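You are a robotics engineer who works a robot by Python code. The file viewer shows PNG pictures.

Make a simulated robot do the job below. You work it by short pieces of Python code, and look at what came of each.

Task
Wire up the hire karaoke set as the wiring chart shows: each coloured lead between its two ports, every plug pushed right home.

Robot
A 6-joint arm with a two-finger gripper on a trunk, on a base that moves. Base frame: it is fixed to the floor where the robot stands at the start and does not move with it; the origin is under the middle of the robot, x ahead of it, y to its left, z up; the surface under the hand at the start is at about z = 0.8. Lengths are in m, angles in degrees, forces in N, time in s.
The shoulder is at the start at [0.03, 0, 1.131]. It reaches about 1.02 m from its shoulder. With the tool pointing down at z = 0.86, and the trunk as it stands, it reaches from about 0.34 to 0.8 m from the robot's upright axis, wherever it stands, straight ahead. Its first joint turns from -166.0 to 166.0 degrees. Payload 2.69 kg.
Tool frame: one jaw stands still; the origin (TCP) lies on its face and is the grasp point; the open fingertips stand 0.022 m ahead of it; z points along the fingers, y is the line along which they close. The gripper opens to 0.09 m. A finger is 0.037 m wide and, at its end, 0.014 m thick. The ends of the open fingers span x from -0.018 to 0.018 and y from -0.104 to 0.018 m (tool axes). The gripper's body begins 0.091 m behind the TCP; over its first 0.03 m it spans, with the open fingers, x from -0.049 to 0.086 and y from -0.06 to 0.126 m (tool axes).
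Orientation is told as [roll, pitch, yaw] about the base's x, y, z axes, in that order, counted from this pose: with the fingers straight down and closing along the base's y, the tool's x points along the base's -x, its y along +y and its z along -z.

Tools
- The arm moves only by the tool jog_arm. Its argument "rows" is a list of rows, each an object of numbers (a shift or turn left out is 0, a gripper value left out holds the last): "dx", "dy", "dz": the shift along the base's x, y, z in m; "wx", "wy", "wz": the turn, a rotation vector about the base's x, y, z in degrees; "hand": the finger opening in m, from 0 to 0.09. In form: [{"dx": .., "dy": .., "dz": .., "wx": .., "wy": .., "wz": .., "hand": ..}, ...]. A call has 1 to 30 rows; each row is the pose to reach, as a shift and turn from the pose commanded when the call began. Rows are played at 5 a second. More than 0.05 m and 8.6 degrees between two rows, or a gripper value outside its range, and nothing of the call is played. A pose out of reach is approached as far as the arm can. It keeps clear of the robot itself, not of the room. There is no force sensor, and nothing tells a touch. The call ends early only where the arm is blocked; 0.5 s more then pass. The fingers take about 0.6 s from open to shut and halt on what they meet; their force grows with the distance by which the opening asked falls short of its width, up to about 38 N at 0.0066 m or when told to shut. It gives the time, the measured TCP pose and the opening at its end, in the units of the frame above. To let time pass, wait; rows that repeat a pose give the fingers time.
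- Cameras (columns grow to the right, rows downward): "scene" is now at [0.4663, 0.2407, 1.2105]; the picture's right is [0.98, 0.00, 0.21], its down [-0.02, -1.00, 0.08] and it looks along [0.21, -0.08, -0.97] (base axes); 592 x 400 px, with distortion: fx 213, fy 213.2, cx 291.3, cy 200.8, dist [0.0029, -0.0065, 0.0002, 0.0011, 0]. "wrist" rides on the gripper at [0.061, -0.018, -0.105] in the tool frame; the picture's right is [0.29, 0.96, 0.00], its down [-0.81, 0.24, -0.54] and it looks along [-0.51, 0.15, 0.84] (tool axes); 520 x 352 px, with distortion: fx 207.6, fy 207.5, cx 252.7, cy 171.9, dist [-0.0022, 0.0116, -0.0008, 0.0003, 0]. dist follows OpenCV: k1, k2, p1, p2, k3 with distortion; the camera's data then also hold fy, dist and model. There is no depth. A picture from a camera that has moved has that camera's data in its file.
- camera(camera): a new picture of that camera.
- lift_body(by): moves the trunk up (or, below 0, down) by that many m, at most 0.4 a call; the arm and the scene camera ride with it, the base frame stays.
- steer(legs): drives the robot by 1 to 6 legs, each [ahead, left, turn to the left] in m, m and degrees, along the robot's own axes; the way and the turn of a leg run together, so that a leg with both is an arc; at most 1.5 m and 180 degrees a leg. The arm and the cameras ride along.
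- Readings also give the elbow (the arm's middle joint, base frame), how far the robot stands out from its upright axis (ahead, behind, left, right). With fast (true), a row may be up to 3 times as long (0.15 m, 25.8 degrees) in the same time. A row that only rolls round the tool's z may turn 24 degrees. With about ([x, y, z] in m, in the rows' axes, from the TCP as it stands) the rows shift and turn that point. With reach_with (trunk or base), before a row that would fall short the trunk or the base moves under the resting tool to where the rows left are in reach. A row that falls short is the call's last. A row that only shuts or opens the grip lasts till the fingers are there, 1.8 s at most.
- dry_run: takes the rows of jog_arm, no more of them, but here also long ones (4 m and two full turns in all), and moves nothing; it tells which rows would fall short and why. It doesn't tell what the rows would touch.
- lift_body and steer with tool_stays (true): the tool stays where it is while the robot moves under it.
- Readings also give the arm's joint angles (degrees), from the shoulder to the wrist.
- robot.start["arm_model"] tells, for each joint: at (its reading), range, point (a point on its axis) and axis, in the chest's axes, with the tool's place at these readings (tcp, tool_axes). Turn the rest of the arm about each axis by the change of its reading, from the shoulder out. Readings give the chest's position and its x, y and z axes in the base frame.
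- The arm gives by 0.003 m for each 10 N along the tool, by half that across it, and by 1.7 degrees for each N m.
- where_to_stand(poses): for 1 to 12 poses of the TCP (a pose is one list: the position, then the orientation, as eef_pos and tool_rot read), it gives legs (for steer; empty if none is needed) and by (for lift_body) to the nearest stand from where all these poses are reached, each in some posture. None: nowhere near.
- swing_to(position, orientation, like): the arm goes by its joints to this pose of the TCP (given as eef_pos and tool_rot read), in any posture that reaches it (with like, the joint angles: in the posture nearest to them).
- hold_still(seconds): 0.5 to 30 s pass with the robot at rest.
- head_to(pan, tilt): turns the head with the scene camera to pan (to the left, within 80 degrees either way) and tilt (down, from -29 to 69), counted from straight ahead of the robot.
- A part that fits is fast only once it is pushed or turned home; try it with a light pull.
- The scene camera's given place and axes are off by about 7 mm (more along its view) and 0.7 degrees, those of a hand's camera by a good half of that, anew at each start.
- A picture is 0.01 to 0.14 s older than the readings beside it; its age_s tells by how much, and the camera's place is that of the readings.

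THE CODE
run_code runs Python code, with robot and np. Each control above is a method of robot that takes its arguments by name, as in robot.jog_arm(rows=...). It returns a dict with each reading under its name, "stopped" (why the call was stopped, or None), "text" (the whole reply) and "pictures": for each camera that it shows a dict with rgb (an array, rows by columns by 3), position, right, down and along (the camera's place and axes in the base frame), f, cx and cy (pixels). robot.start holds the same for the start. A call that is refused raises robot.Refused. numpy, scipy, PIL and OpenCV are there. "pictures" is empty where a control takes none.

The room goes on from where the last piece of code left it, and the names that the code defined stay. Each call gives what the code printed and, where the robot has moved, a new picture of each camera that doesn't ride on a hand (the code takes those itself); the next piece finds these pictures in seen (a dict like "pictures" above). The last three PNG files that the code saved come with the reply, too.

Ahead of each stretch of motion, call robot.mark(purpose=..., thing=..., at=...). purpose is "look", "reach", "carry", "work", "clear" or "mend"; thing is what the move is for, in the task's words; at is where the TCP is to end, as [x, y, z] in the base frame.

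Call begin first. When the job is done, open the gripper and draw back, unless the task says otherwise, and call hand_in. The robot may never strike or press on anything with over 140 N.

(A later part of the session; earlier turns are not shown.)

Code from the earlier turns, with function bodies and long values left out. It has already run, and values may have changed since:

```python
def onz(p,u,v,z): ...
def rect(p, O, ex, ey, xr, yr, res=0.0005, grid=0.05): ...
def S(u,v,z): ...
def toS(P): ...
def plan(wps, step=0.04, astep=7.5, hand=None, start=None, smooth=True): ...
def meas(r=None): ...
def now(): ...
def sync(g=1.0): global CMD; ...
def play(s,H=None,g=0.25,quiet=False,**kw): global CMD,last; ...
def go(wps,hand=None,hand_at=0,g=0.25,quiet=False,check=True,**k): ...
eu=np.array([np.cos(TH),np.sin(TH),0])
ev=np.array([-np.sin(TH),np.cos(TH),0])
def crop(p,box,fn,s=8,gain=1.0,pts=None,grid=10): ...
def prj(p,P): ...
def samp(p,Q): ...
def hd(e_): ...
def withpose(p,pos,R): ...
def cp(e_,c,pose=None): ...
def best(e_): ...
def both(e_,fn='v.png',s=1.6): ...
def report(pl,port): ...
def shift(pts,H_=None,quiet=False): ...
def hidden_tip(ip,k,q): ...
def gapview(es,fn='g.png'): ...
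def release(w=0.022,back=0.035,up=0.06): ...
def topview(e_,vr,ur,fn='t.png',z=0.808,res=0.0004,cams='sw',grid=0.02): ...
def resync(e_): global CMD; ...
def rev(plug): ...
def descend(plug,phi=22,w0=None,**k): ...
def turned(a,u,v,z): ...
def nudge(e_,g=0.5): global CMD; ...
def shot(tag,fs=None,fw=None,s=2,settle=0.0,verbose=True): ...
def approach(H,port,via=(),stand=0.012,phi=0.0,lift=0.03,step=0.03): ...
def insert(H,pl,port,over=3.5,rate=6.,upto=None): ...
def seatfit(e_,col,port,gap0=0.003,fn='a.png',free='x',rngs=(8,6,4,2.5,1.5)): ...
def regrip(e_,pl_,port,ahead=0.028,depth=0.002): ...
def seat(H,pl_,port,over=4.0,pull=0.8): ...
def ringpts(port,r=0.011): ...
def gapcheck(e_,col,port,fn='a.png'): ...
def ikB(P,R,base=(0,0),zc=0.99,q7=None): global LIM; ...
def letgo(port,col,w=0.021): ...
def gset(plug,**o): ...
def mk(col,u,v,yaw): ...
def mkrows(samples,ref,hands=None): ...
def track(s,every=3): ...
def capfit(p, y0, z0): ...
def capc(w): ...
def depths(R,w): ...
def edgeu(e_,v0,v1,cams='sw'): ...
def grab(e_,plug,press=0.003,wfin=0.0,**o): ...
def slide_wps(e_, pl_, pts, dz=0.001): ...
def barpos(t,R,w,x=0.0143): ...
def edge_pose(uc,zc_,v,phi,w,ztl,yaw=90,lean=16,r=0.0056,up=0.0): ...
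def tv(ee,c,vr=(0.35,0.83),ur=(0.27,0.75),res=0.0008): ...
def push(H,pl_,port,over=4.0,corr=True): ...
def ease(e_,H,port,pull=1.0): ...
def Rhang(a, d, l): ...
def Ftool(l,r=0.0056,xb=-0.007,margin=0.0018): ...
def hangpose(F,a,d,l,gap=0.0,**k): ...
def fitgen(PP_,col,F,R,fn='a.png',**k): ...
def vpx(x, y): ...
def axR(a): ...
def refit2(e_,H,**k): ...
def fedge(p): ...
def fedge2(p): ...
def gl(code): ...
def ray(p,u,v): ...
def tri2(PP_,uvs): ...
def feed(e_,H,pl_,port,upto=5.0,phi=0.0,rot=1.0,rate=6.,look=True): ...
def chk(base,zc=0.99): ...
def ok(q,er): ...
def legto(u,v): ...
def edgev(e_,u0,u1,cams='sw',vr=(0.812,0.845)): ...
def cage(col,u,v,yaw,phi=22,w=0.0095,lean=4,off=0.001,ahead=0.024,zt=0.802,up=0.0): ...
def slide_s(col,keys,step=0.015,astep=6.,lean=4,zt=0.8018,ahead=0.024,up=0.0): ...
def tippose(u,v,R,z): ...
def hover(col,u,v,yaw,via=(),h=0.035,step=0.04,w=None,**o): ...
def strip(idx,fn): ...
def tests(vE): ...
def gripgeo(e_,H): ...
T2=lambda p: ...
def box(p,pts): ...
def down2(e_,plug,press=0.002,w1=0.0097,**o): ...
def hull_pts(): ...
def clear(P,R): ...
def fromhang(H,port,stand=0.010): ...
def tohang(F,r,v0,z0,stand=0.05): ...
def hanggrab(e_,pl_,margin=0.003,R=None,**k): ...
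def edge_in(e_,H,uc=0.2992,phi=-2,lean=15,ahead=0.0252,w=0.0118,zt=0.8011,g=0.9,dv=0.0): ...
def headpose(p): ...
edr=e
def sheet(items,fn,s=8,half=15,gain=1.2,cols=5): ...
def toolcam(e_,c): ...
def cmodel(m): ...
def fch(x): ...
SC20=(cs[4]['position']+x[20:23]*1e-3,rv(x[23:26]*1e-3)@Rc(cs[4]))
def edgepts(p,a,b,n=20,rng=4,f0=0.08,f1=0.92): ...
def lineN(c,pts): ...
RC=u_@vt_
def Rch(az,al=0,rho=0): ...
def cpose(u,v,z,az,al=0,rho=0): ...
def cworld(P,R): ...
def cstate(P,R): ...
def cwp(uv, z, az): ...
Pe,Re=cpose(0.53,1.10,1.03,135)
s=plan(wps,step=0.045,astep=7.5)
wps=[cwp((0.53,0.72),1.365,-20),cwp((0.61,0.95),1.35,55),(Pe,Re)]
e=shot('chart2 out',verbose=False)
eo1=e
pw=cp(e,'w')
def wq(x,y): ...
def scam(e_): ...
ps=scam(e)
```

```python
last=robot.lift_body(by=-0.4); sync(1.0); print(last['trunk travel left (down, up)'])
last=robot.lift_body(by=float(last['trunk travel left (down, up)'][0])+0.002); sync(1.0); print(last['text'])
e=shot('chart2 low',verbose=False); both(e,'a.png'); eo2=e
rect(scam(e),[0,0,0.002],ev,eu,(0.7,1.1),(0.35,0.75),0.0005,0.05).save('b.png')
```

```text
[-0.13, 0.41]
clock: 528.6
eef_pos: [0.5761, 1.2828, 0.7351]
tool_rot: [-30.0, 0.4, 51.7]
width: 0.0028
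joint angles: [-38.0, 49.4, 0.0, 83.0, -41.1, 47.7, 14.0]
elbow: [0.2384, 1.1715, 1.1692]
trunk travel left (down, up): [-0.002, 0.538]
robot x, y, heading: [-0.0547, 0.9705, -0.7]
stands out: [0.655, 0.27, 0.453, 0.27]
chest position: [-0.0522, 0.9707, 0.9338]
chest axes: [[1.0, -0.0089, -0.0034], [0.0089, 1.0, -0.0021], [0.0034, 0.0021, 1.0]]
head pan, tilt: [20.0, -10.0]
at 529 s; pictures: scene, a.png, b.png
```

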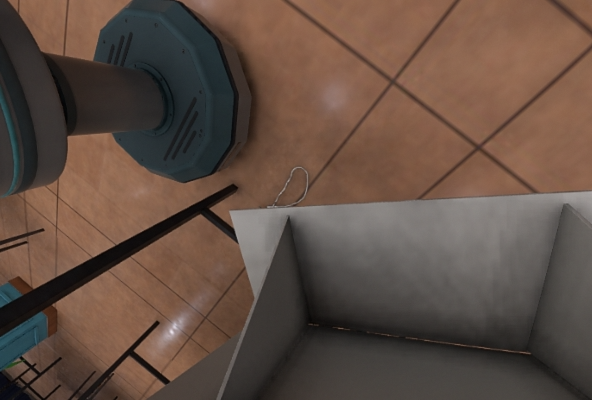

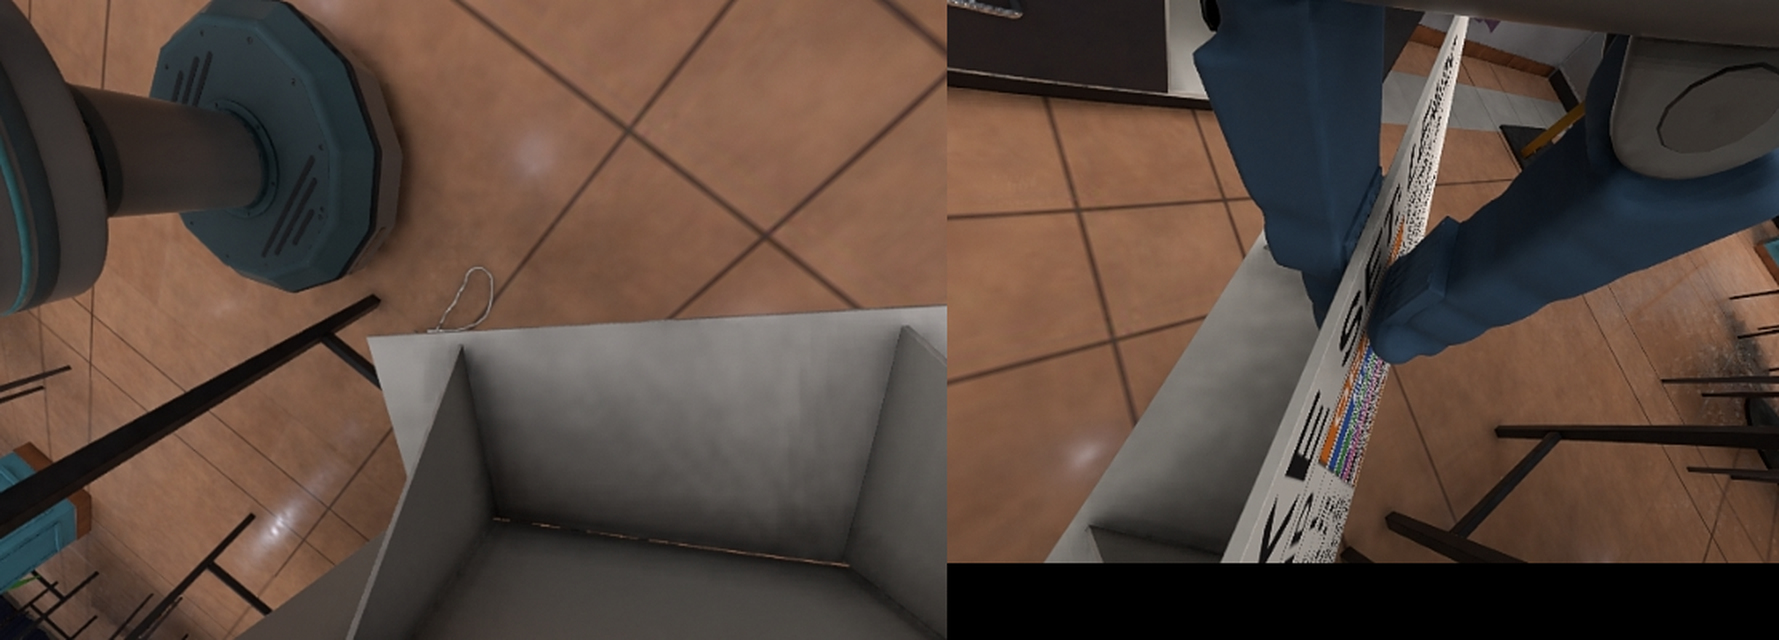

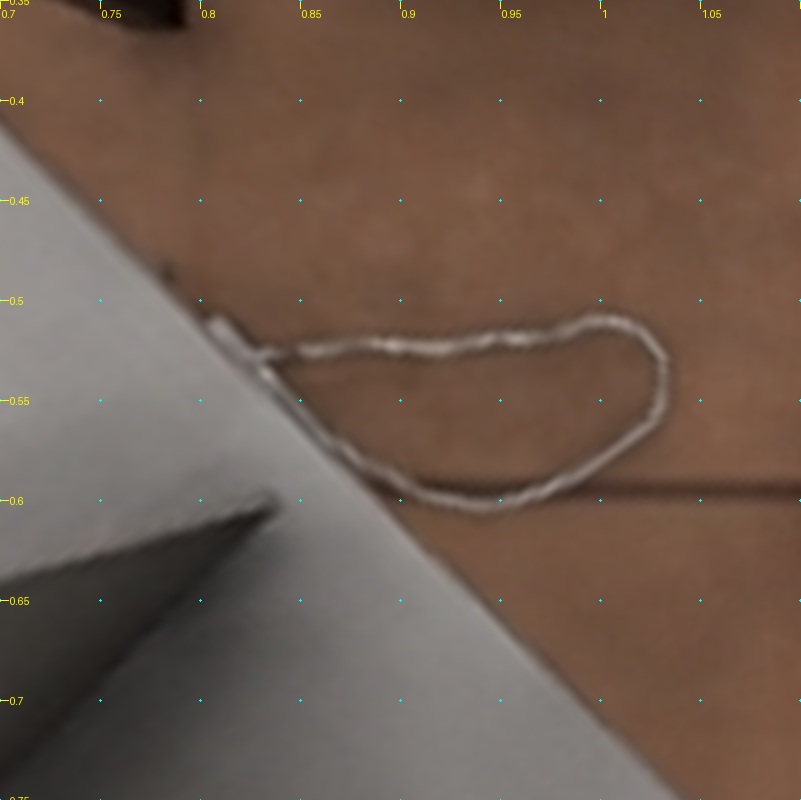

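```python
last=robot.steer(legs=legto(0.14,1.035)); sync(1.0); print(last['text'])
print(cstate(*now()))
wps=[cpose(0.61,1.03,0.25,135,-2,-1),cpose(0.63,0.99,0.04,135,-3,-3)]
s=plan(wps,step=0.04); print(len(s)); track(s,1)
```

```text
clock: 530.1
eef_pos: [0.6528, 1.3543, 0.7342]
tool_rot: [-30.0, 0.4, 51.7]
width: 0.0028
joint angles: [-38.0, 49.6, 0.0, 82.8, -41.1, 47.7, 14.1]
elbow: [0.3146, 1.2432, 1.1656]
trunk travel left (down, up): [-0.002, 0.538]
robot x, y, heading: [0.0227, 1.0369, -0.6]
stands out: [0.655, 0.27, 0.454, 0.27]
chest position: [0.0235, 1.0428, 0.9323]
chest axes: [[1.0, -0.0088, -0.0036], [0.0088, 1.0, -0.0023], [0.0036, 0.0022, 1.0]]
head pan, tilt: [20.0, -10.0]
(array([0.6109, 1.1618, 0.5058]), array([135.1,   0. ,   0.4]))
14
0 [0.804 1.26  0.715] [-37.  51.   0.  84. -43.  46.  16.] 0.0
1 [0.802 1.242 0.681] [-36.  53.   0.  86. -47.  42.  20.] 0.0
2 [0.801 1.224 0.647] [-34.  56.   0.  88. -51.  38.  24.] 0.0
3 [0.799 1.207 0.613] [-33.  58.   0.  89. -57.  35.  29.] 0.0
4 [0.798 1.189 0.579] [-32.  62.   0.  89. -63.  33.  35.] 0.0
5 [0.797 1.171 0.545] [-30.  65.   0.  89. -69.  31.  41.] 0.0
6 [0.795 1.153 0.511] [-29.  69.   0.  89. -76.  30.  46.] 0.0
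7 [0.795 1.139 0.475] [-27.  73.   0.  87. -81.  29.  52.] 0.0
8 [0.797 1.13  0.438] [-26.  78.   0.  83. -85.  28.  55.] 0.0
9 [0.799 1.122 0.4  ] [-26.  83.   0.  79. -88.  28.  58.] 0.0
10 [0.801 1.114 0.363] [-25.  88.   0.  74. -90.  28.  59.] 0.0
11 [0.803 1.106 0.325] [-24.  94.   0.  68. -91.  27.  59.] 0.0
12 [0.804 1.1   0.297] [-23.  98.   0.  63. -91.  27.  58.] 0.0
13 [0.805 1.097 0.283] [-23. 100.   0.  60. -90.  27.  57.] 0.0
at 530 s; pictures: scene
```

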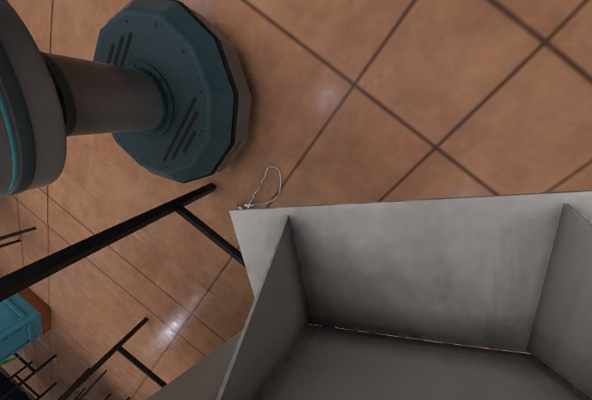

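```python
go(wps,step=0.04,g=0.5)
e=shot('floor near',settle=0.4,verbose=False); both(e,'a.png'); ef1=e; print(cstate(*best(e)))
def fview(e_,fn='b.png',vr=(0.74,1.08),ur=(0.44,0.70),z=0.002,res=0.0003,gain=1.3):
    p=scam(e_); p=dict(p,rgb=np.clip(255*(p['rgb']/255.)**(1/gain),0,255).astype(np.uint8)); I=rect(p,[0,0,z],ev,eu,vr,ur,res,0.02)
    if fn: I.save(fn)
    return I
fview(e)
```

```text
t 533.7 uvz [0.8057 1.0989 0.2832] err mm [ 0.6  1.9 -0.3] aerr 0.34 w 0.0028 q [-23.4, 99.7, 0.0, 61.0, -91.8, 27.2, 59.4] zc 0.9324
(array([0.6299, 0.9927, 0.0397]), array([134.8,  -3. ,  -3.2]))
at 534 s; pictures: scene, a.png, b.png
```

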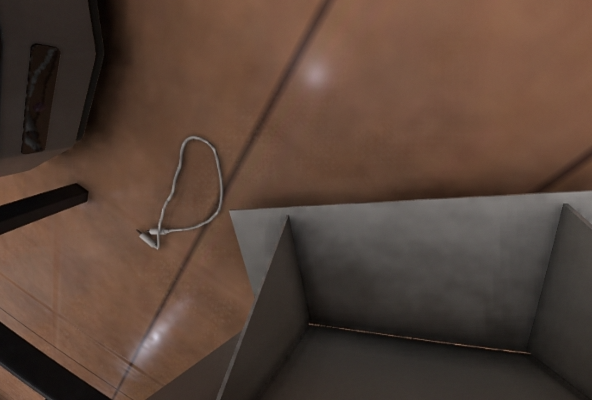

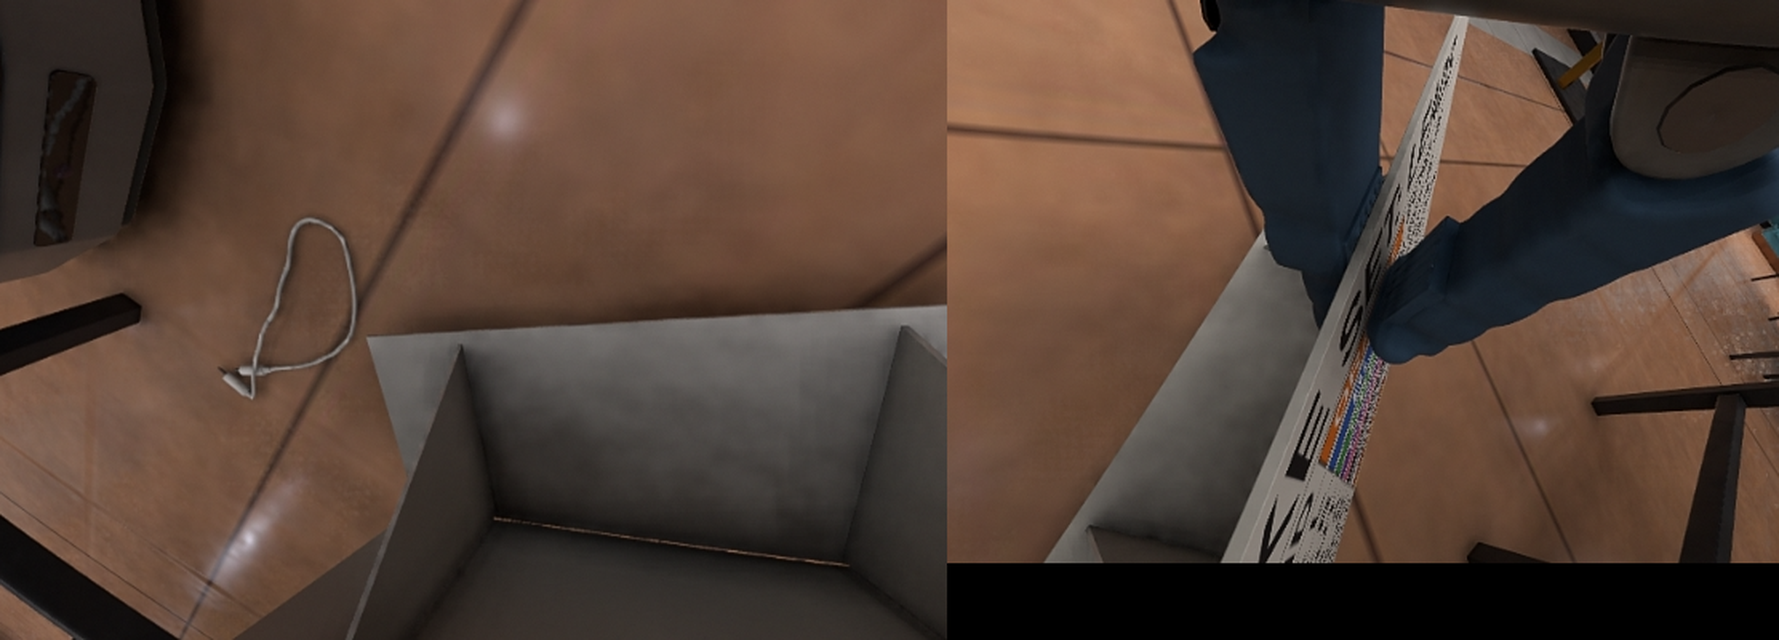

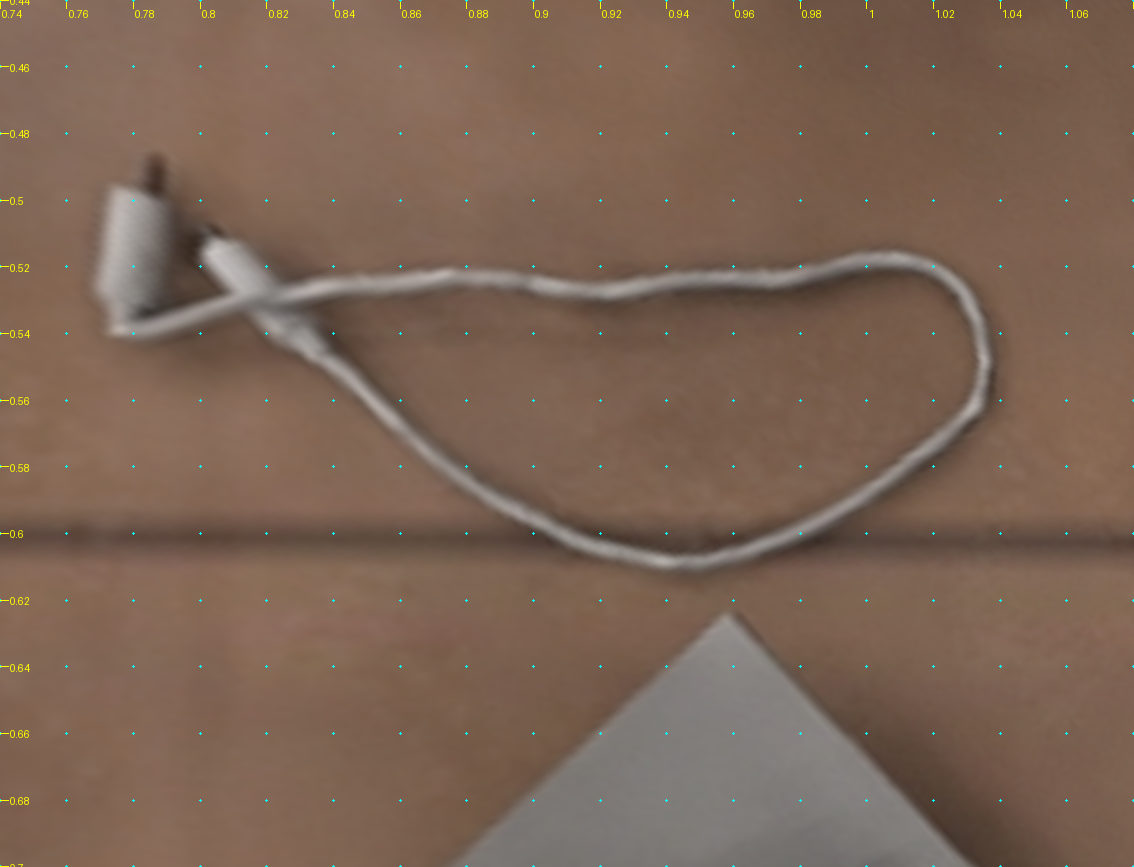

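```python
def scanu(p,v,u0,rng=0.012,z=0.002,sign=1):
    us=np.arange(u0-rng,u0+rng,0.0002); acc=0
    for dv in (-0.002,0,0.002):
        c=samp(p,prj(p,np.array([S(u,v+dv,z) for u in us]))); acc=acc+(c[:,2] if sign>0 else -c.sum(1))
    w=np.maximum(acc-(acc.max()+np.median(acc))/2,0); return (w@us)/w.sum()
A,B=scam(eo2),scam(ef1); print(toS(A['position']),toS(B['position']))
ta=np.polyfit([1.05,1.1,1.15,1.2],[scanu(A,v,0.595,sign=-1,z=0) for v in (1.05,1.1,1.15,1.2)],1); vs=(0.78,0.8,0.84,0.86,1.02,1.05,1.1,1.15)
tb=np.polyfit(vs,[scanu(B,v,0.601,sign=-1,z=0) for v in vs],1); print(ta,tb)
ca,cb=toS(A['position']),toS(B['position'])
for v in np.arange(0.85,1.01,0.015):
    ua=scanu(A,v-0.003,0.521)-np.polyval(ta,v)+0.6; ub=scanu(B,v,0.524)-np.polyval(tb,v)+0.6
    sa=(ca[0]-ua)/ca[2]; sb=(cb[0]-ub)/cb[2]; h=(ua-ub)/(sb-sa); print('%.3f ua %.4f ub %.4f h %.1f'%(v,ua,ub,2+h*1e3))
for v in (0.92,0.94,0.96):
    print(v,scanu(A,v-0.003,0.602)-np.polyval(ta,v)+0.6,scanu(B,v,0.607)-np.polyval(tb,v)+0.6)
crop(ef1['s'],(125,125,245,265),'a.png',7,1.3)
```

```text
[0.5953 1.2911 0.7345] [0.6803 1.182  0.2733]
[0.0028 0.5923] [0.0061 0.5957]
0.850 ua 0.5292 ub 0.5240 h 12.9
0.865 ua 0.5298 ub 0.5227 h 16.5
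0.880 ua 0.5264 ub 0.5218 h 11.5
0.895 ua 0.5271 ub 0.5225 h 11.4
0.910 ua 0.5281 ub 0.5249 h 8.8
0.925 ua 0.5287 ub 0.5254 h 9.0
0.940 ua 0.5257 ub 0.5226 h 8.4
0.955 ua 0.5234 ub 0.5215 h 5.9
0.970 ua 0.5234 ub 0.5217 h 5.5
0.985 ua 0.5202 ub 0.5193 h 3.9
1.000 ua 0.5156 ub 0.5158 h 1.7
0.92 0.6038067832320677 0.6030169839748444
0.94 0.6075763509750699 0.6068776291783594
0.96 0.6050552112144565 0.6044964782445783
at 534 s; pictures: a.png
```

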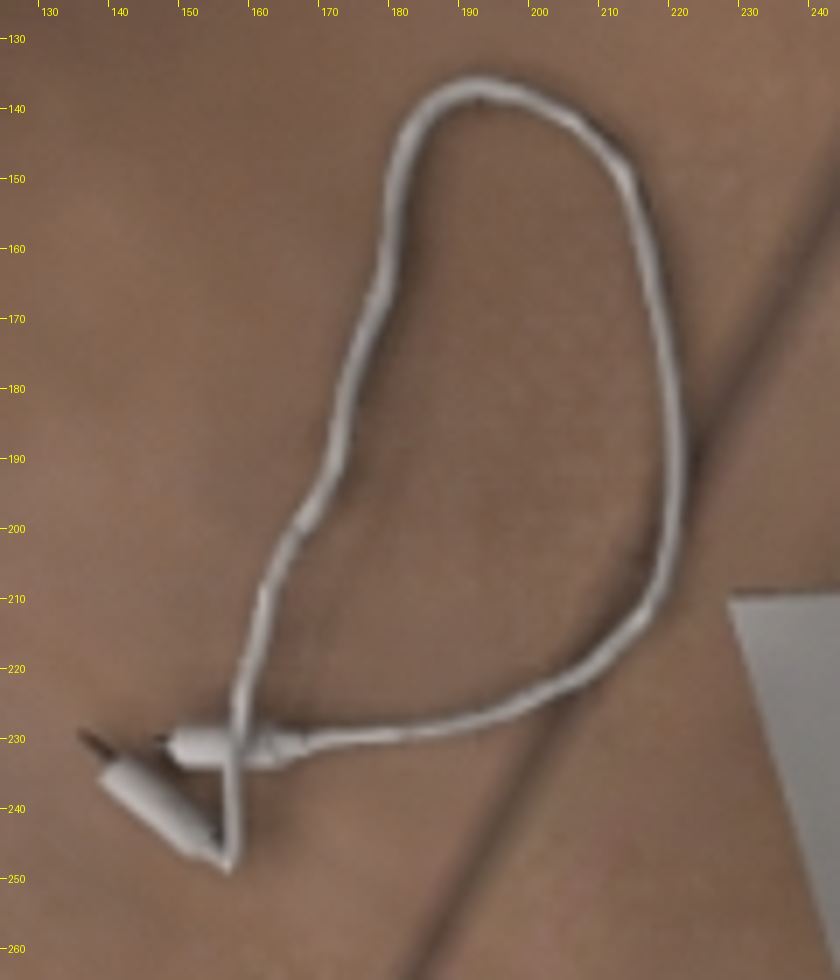

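```python
nudge(e,0.6)
wps=[cpose(0.585,0.93,0.025,135,-6,-4),cpose(0.548,0.906,0.008,135,-8,-5)]
s=plan(wps,step=0.02,astep=4); track(s,2)
go(wps,step=0.02,astep=4,g=0)
e=shot('floor corner',settle=0.4,verbose=False); ef2=e; print(cstate(*best(e))); fview(e); crop(e['s'],(150,110,330,290),'a.png',5,1.3)
def cornerpx(p,c0=(230,210)):
    a=edgepts(p,(c0[0]+3,c0[1]-0.1),(c0[0]+120,c0[1]-6),25,3); b=edgepts(p,(c0[0]+1,c0[1]+3),(c0[0]+20,c0[1]+66),20,3)
    def rf(x,y):
        k=np.ones(len(x),bool)
        for _ in range(3): c=np.polyfit(x[k],y[k],1); r=y-np.polyval(c,x); k=abs(r)<max(0.25,2*np.median(abs(r)))
        return c
    ca=rf(a[:,0],a[:,1]); cb=rf(b[:,1],b[:,0]); y=(ca[0]*cb[1]+ca[1])/(1-ca[0]*cb[0]); return np.array([cb[0]*y+cb[1],y]).round(2),round(np.degrees(np.arctan(ca[0])),2)
for q in (edr,eo1,eo2,ef1,ef2): print(cornerpx(q['s']),q['head'])
```

```text
0 [0.798 1.092 0.283] [-23. 100.   0.  62. -95.  27.  62.] 0.0
2 [0.773 1.068 0.278] [ -22.   99.    0.   69. -108.   29.   76.] 0.0
4 [0.748 1.045 0.274] [ -20.   99.    0.   74. -120.   32.   87.] 0.0
6 [0.718 1.03  0.266] [ -19.   99.    0.   79. -128.   37.   96.] 0.0
8 [0.701 1.023 0.261] [ -19.  100.    0.   82. -132.   39.  100.] 0.0
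t 536.6 uvz [0.7038 1.0197 0.2592] err mm [ 2.6 -3.2 -2.3] aerr 0.35 w 0.0028 q [-18.5, 100.1, 0.0, 81.4, -132.3, 39.4, 99.8] zc 0.9324
(array([0.5505, 0.9033, 0.0062]), array([135.3,  -8. ,  -4.9]))
(array([226.96, 208.23]), np.float64(-2.8)) [20.0, -10.0]
(array([228.46, 210.36]), np.float64(-3.33)) [20.0, -10.0]
(array([228.44, 210.26]), np.float64(-3.15)) [20.0, -10.0]
(array([228.37, 210.16]), np.float64(-3.3)) [20.0, -10.0]
(array([228.25, 210.03]), np.float64(-3.32)) [20.0, -10.0]
at 537 s; pictures: scene, b.png, a.png
```

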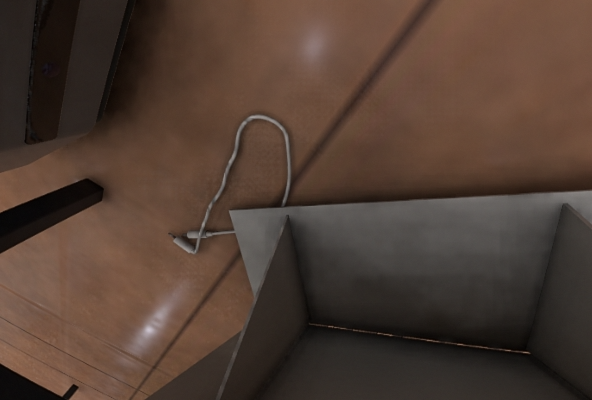

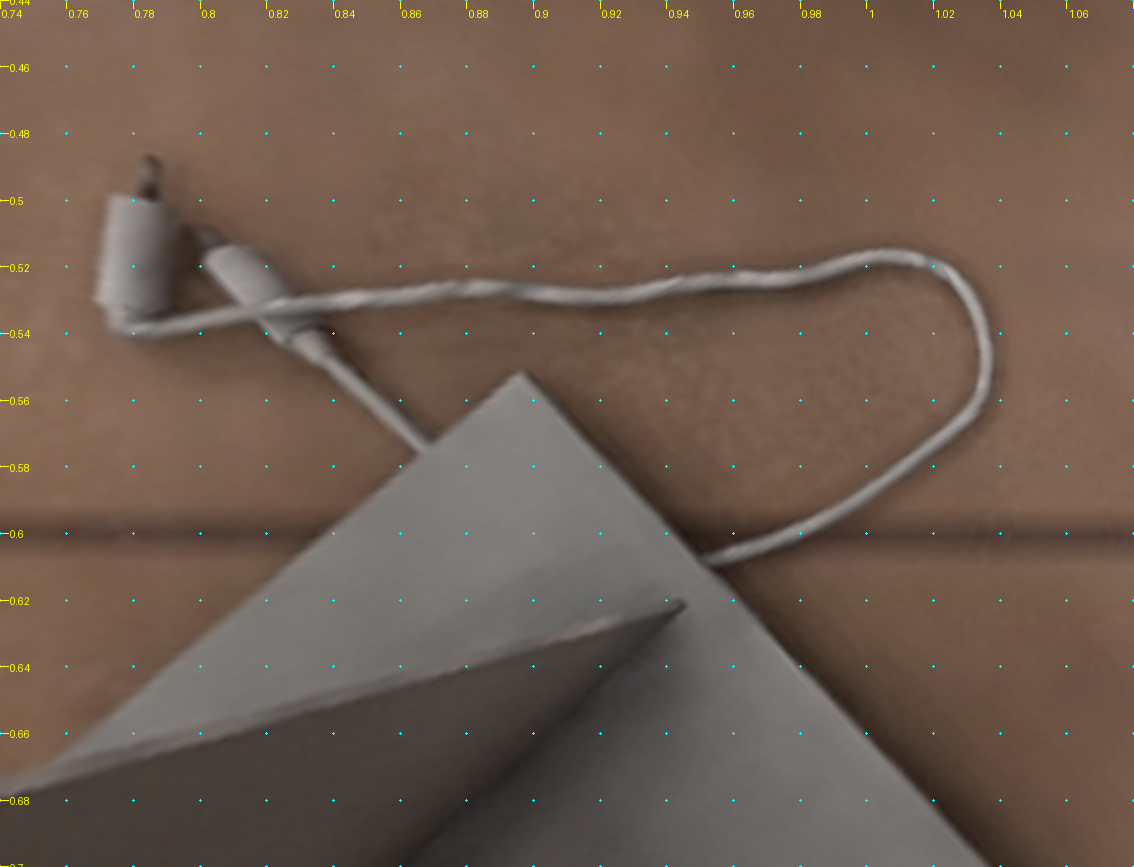

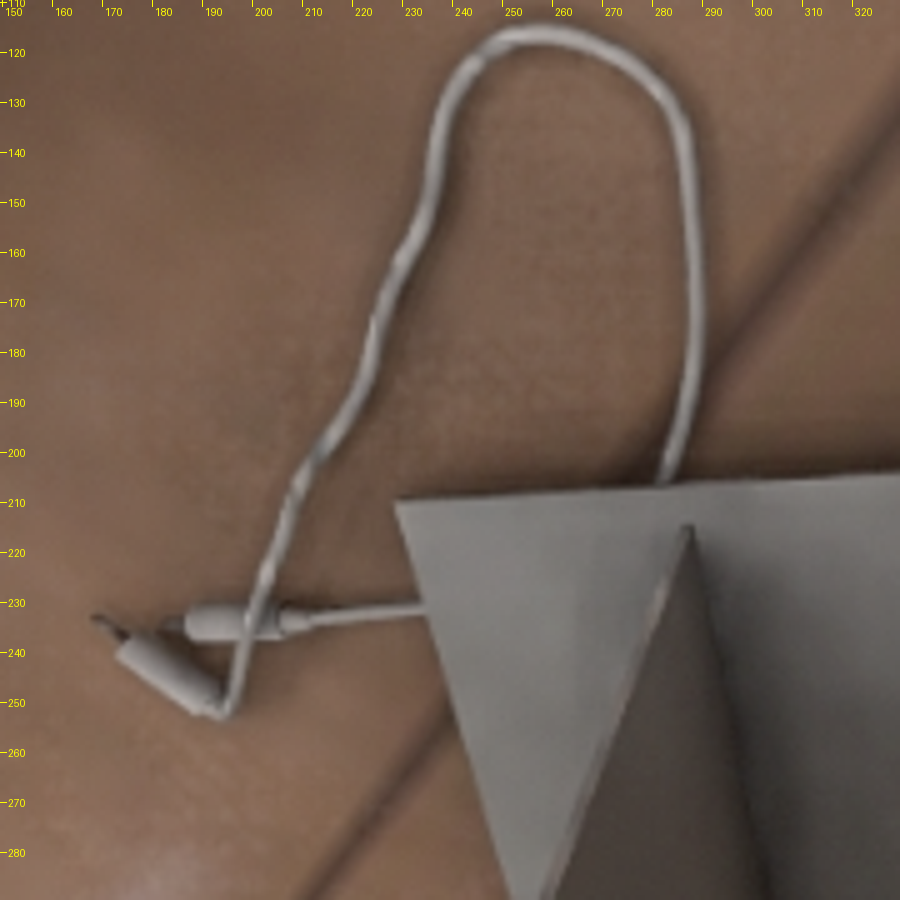

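```python
nudge(e,0.9)
ks=[(0.545,0.901,0.004,135,-8,-5),(0.539,0.900,0.002,135,-8,-5),(0.532,0.899,0.001,135,-7.5,-5),(0.524,0.899,0.001,135,-7,-4.5),(0.516,0.901,0.001,135,-6.5,-4),(0.508,0.904,0.001,135,-6,-4),(0.504,0.906,0.001,135,-6,-4)]
play([cpose(*k) for k in ks],g=0)
e=shot('floor under',settle=0.4,verbose=False); ef3=e; print(cstate(*best(e)),cornerpx(e['s'])); fview(e); crop(e['s'],(170,100,350,280),'a.png',5,1.3)
```

```text
t 538.4 uvz [0.6646 1.0163 0.2505] err mm [-2.1 -3.1  0.4] aerr 0.07 w 0.0028 q [-18.6, 100.3, 0.0, 85.7, -135.3, 40.4, 104.2] zc 0.9324
(array([0.5034, 0.9035, 0.002 ]), array([135.,  -6.,  -4.])) (array([228.47, 210.21]), np.float64(-3.34))
at 539 s; pictures: scene, b.png, a.png
```

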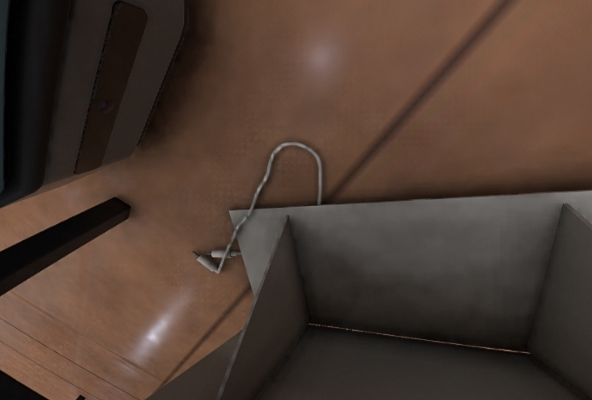

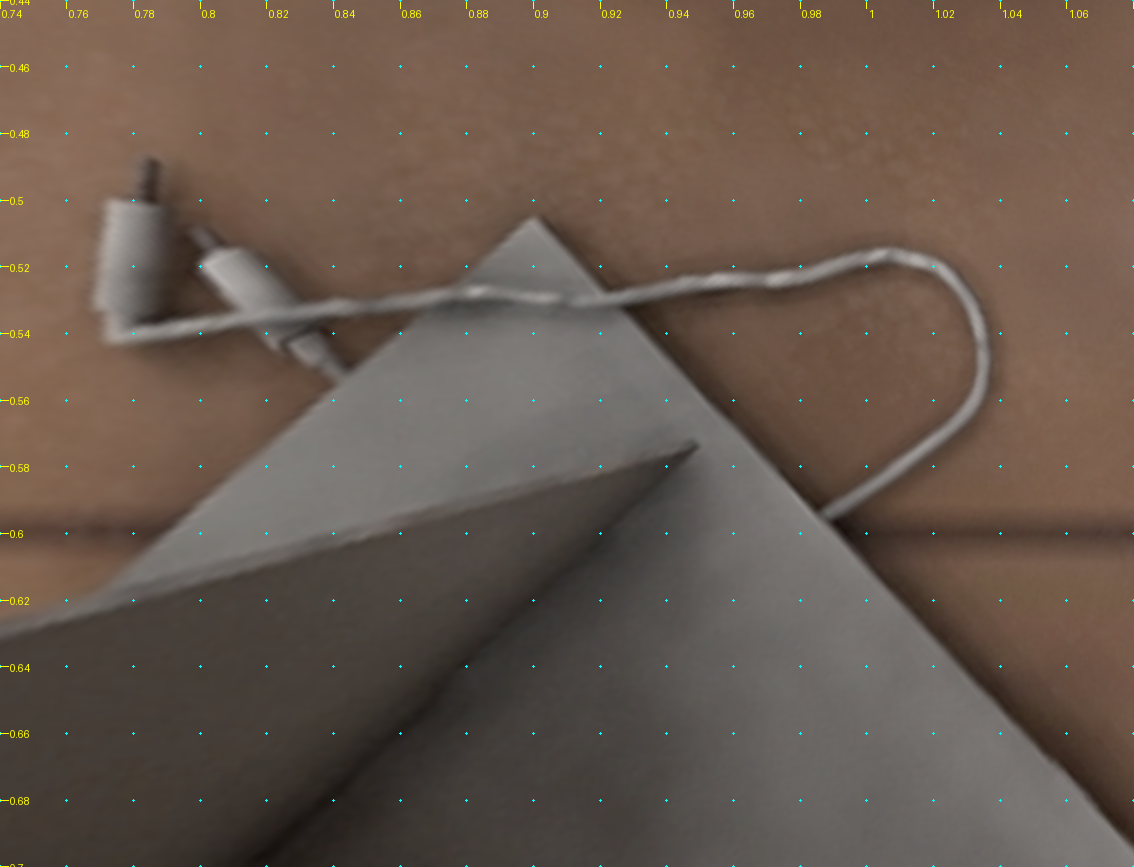

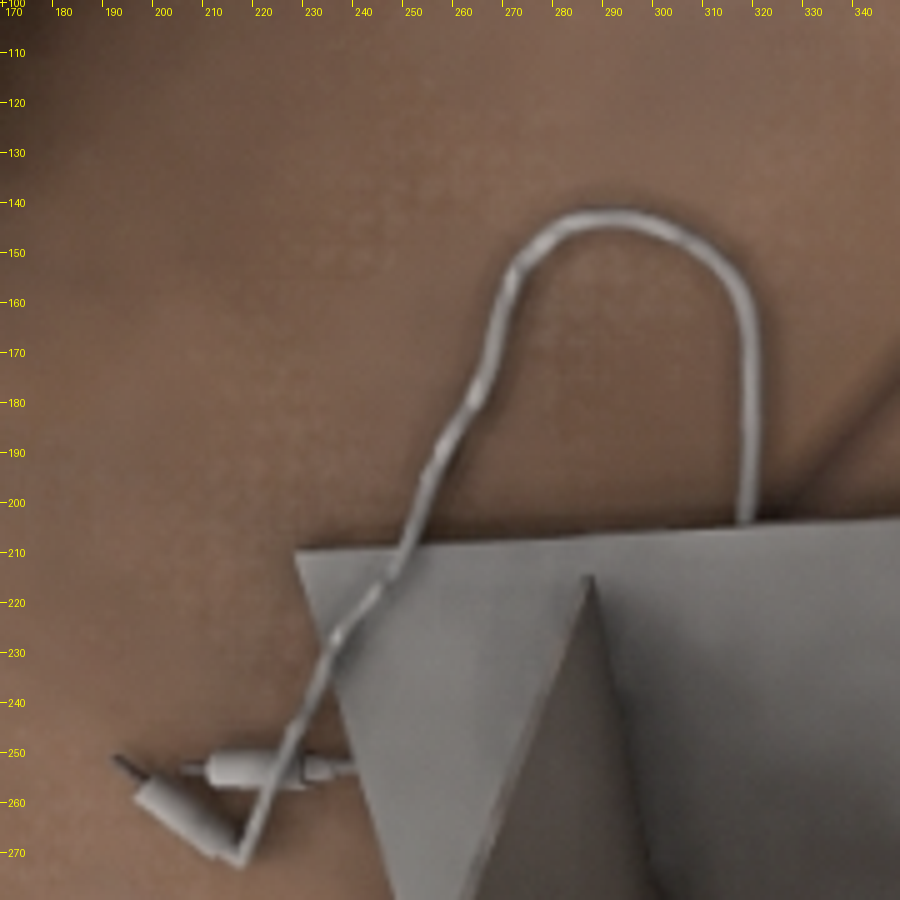

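```python
nudge(e,0.5)
wps=[cpose(0.488,0.918,0.001,135,-4.5,-3),cpose(0.472,0.942,0.001,135,-3,-2.2)]
go(wps,step=0.009,astep=1,g=0,check=False)
e=shot('floor deeper',settle=0.4,verbose=False); ef4=e; print(cstate(*best(e)),cornerpx(e['s'])); fview(e); crop(e['s'],(170,130,350,310),'a.png',5,1.3)
```

```text
t 540.5 uvz [0.6487 1.0525 0.2436] err mm [-0.8  1.2  1.9] aerr 0.17 w 0.0031 q [-23.4, 100.5, 0.0, 85.0, -128.7, 36.5, 102.1] zc 0.9324
(array([0.4704, 0.9434, 0.0033]), array([134.8,  -2.9,  -2.1])) (array([228.47, 210.41]), np.float64(-3.35))
at 541 s; pictures: scene, b.png, a.png
```

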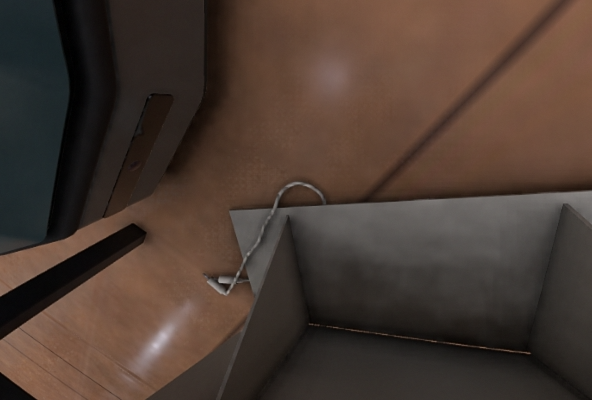

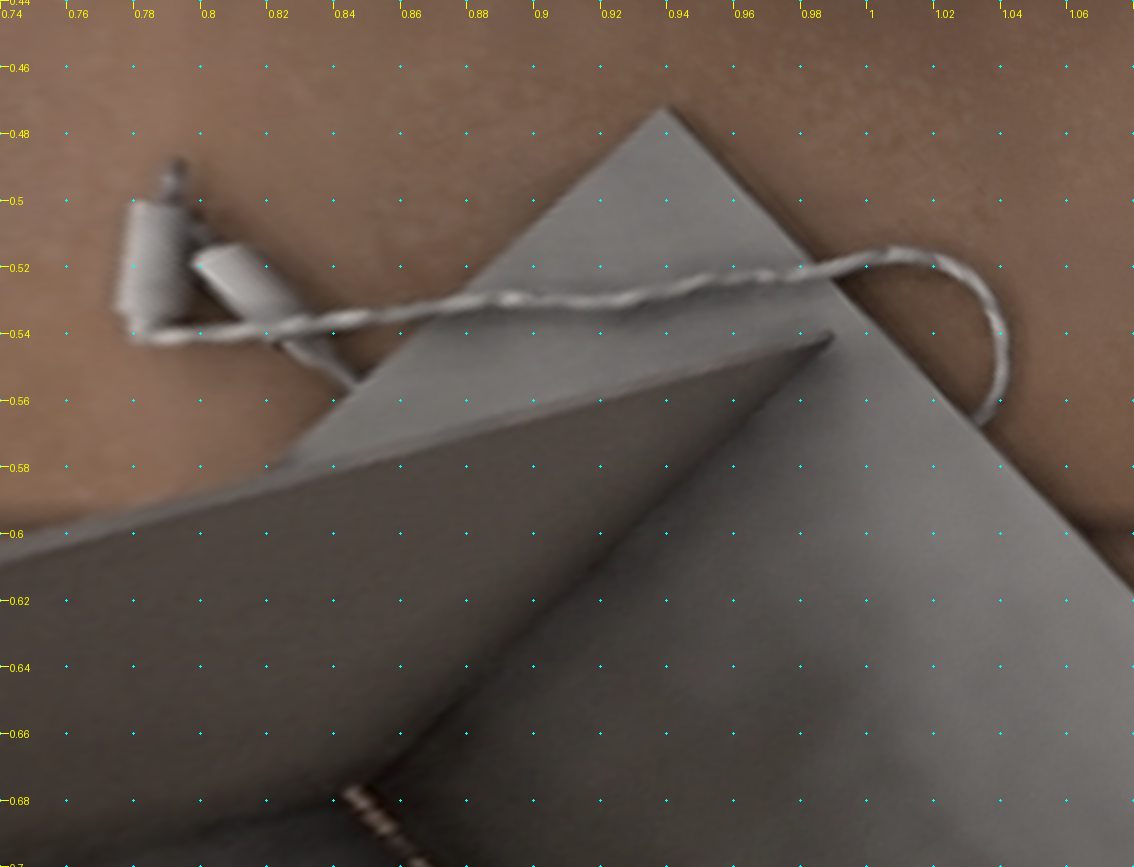

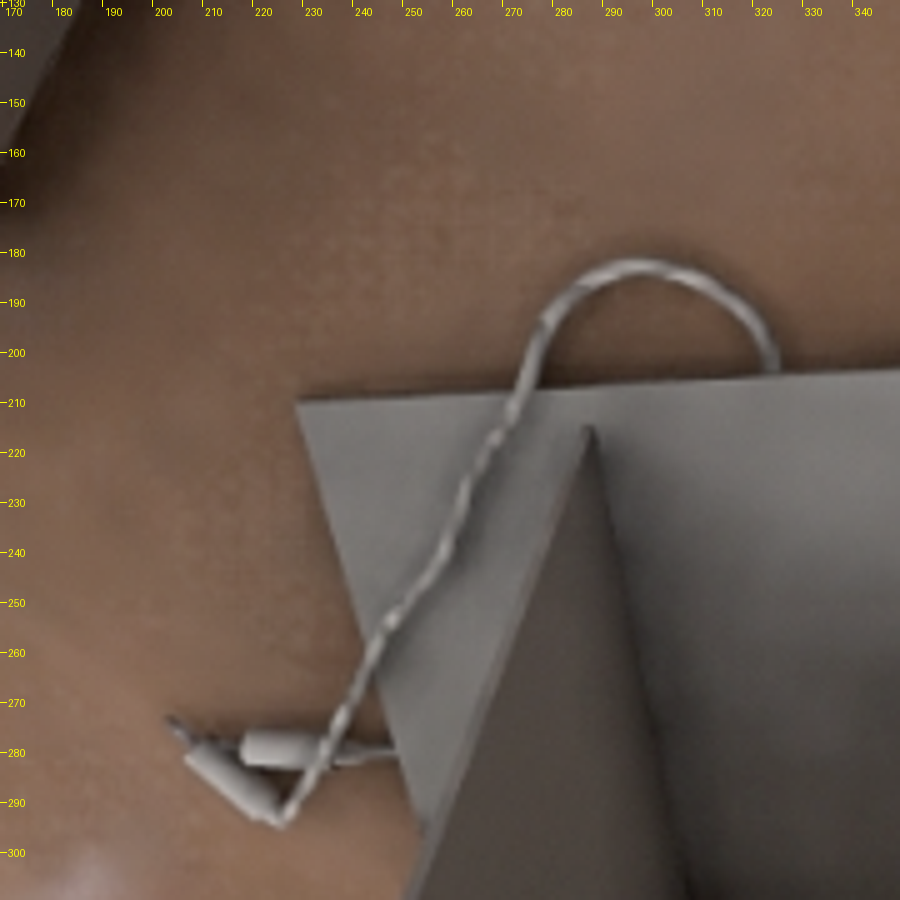

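```python
KS=[(0.461,0.960,0.002,135,-2,-1.5),(0.459,0.963,0.03,135,3,1.5),(0.457,0.963,0.08,135,10,5.5),(0.457,0.963,0.16,135,19,12),(0.46,0.965,0.26,135,28,21),(0.47,0.97,0.40,135,34,28)]
wps=[cpose(*k) for k in KS]
s=plan(wps,step=0.012,astep=2.5); print(len(s)); track(s,2)
for p,R in s[::3]:
    C=cworld(p,R); print(cstate(p,R),'vmin %.3f zmin %.3f'%(C[:,1].min(),C[1:,2].min()),C[4].round(2),'base %.2f'%np.linalg.norm(C[:,:2]-[0.14,1.035],axis=1).min())
```

```text
27
0 [0.647 1.057 0.241] [ -24.  101.    0.   84. -127.   36.  101.] 0.0
2 [0.652 1.067 0.244] [ -24.  100.    0.   83. -122.   31.   95.] 0.0
4 [0.669 1.065 0.255] [ -22.   97.    0.   82. -113.   25.   82.] 0.0
6 [0.684 1.061 0.27 ] [-20.  95.   0.  80. -98.  21.  63.] 0.0
8 [0.698 1.06  0.285] [-19.  93.   0.  77. -74.  19.  37.] 0.0
10 [0.711 1.061 0.301] [-18.  91.   0.  74. -51.  21.  10.] 0.0
12 [0.723 1.064 0.317] [-17.  91.   0.  70. -35.  27.  -8.] 0.0
14 [0.731 1.071 0.334] [-18.  90.   0.  66. -26.  34. -20.] 0.0
16 [0.74  1.078 0.351] [-18.  91.   0.  61. -20.  42. -28.] 0.0
18 [0.744 1.083 0.372] [-18.  89.   0.  60. -18.  47. -31.] 0.0
20 [0.747 1.089 0.394] [-18.  87.   0.  60. -17.  50. -33.] 0.0
22 [0.75  1.094 0.417] [-19.  86.   0.  60. -15.  54. -35.] 0.0
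24 [0.753 1.099 0.439] [-19.  84.   0.  59. -14.  58. -37.] 0.0
26 [0.755 1.102 0.452] [-19.  83.   0.  58. -14.  60. -38.] 0.0
(array([0.4681, 0.9484, 0.0013]), array([135. ,  -2.6,  -2. ])) vmin 0.811 zmin 0.010 [0.48 0.92 0.26] base 0.34
(array([0.4592, 0.9625, 0.0255]), array([135. ,   2.2,   1. ])) vmin 0.825 zmin 0.011 [0.5  0.93 0.29] base 0.33
(array([0.4571, 0.9631, 0.0692]), array([135. ,   8.5,   4.7])) vmin 0.827 zmin 0.007 [0.53 0.92 0.32] base 0.33
(array([0.456 , 0.9633, 0.1199]), array([135.1,  14.6,   8.8])) vmin 0.830 zmin 0.009 [0.56 0.92 0.36] base 0.32
(array([0.4566, 0.9634, 0.1744]), array([135.1,  20.3,  13.3])) vmin 0.834 zmin 0.017 [0.59 0.92 0.4 ] base 0.32
(array([0.4578, 0.9646, 0.2318]), array([135.2,  25.5,  18.4])) vmin 0.841 zmin 0.029 [0.62 0.92 0.44] base 0.33
(array([0.4613, 0.9659, 0.2851]), array([135.1,  29.1,  22.2])) vmin 0.846 zmin 0.052 [0.64 0.93 0.48] base 0.33
(array([0.4643, 0.9677, 0.3336]), array([135.1,  31.2,  24.6])) vmin 0.850 zmin 0.084 [0.65 0.93 0.52] base 0.33
(array([0.4683, 0.9694, 0.3822]), array([135. ,  33.2,  27.1])) vmin 0.854 zmin 0.116 [0.67 0.94 0.55] base 0.33
at 541 s; pictures: none, as the robot has not moved
```

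```python
nudge(e,0.5)
KS=[(0.461,0.960,0.002,135,-2,-1.5),(0.459,0.963,0.033,135,3,1.5),(0.457,0.963,0.086,135,10,5.5),(0.457,0.963,0.165,135,19,12)]
go([cpose(*k) for k in KS],step=0.011,astep=2.0,g=0)
e=shot('floor lift1',settle=0.6,verbose=False); ef5=e; print(cstate(*best(e)),cornerpx(e['s'])); crop(e['s'],(170,150,370,350),'a.png',4,1.4)
```

```text
t 544.9 uvz [0.7187 1.0614 0.316 ] err mm [-0.8  0.4 -0.2] aerr 0.53 w 0.0028 q [-17.3, 89.7, 0.0, 73.9, -41.6, 23.5, -0.7] zc 0.9324
(array([0.4561, 0.9627, 0.1636]), array([135.4,  18.9,  11.8])) (array([228.33, 210.46]), np.float64(-2.79))
at 545 s; pictures: scene, a.png
```

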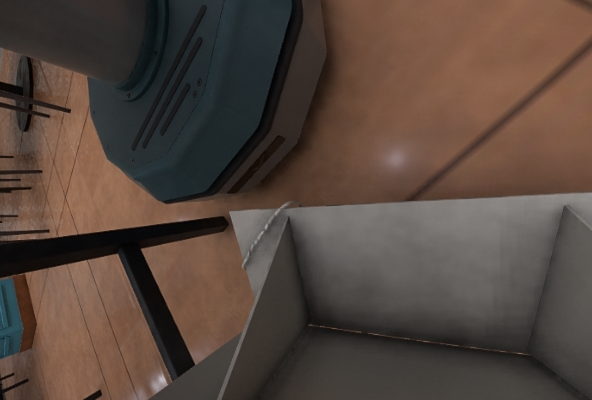

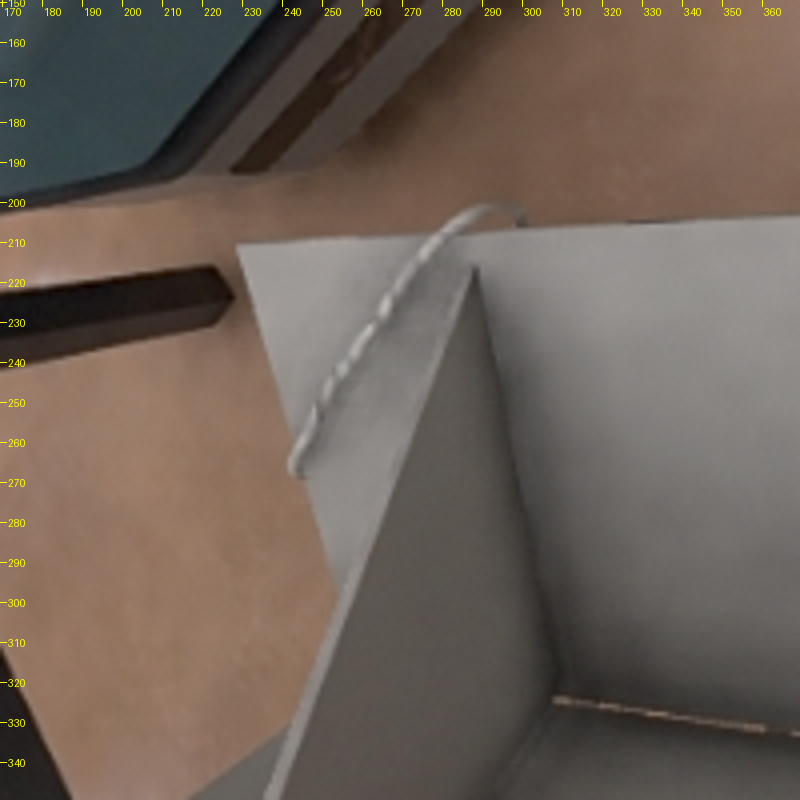

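```python
KS=[(0.46,0.965,0.265,135,28,21),(0.48,0.985,0.42,135,34,27)]
go([cpose(*k) for k in KS],step=0.012,astep=2.0,g=0)
e=shot('floor lift2',settle=1.0,verbose=False); ef6=e; print(cstate(*best(e)),cornerpx(e['s'])); crop(e['s'],(170,150,370,350),'a.png',4,1.4); both(e,'b.png')
```

```text
t 549.7 uvz [0.7662 1.1138 0.4754] err mm [ 0.4  0.1 -0.7] aerr 0.27 w 0.0028 q [-19.8, 80.8, 0.0, 59.2, -13.1, 60.8, -38.1] zc 0.9324
(array([0.4804, 0.9857, 0.42  ]), array([134.8,  33.9,  27. ])) (array([228.62, 210.71]), np.float64(-2.85))
at 551 s; pictures: scene, a.png, b.png
```

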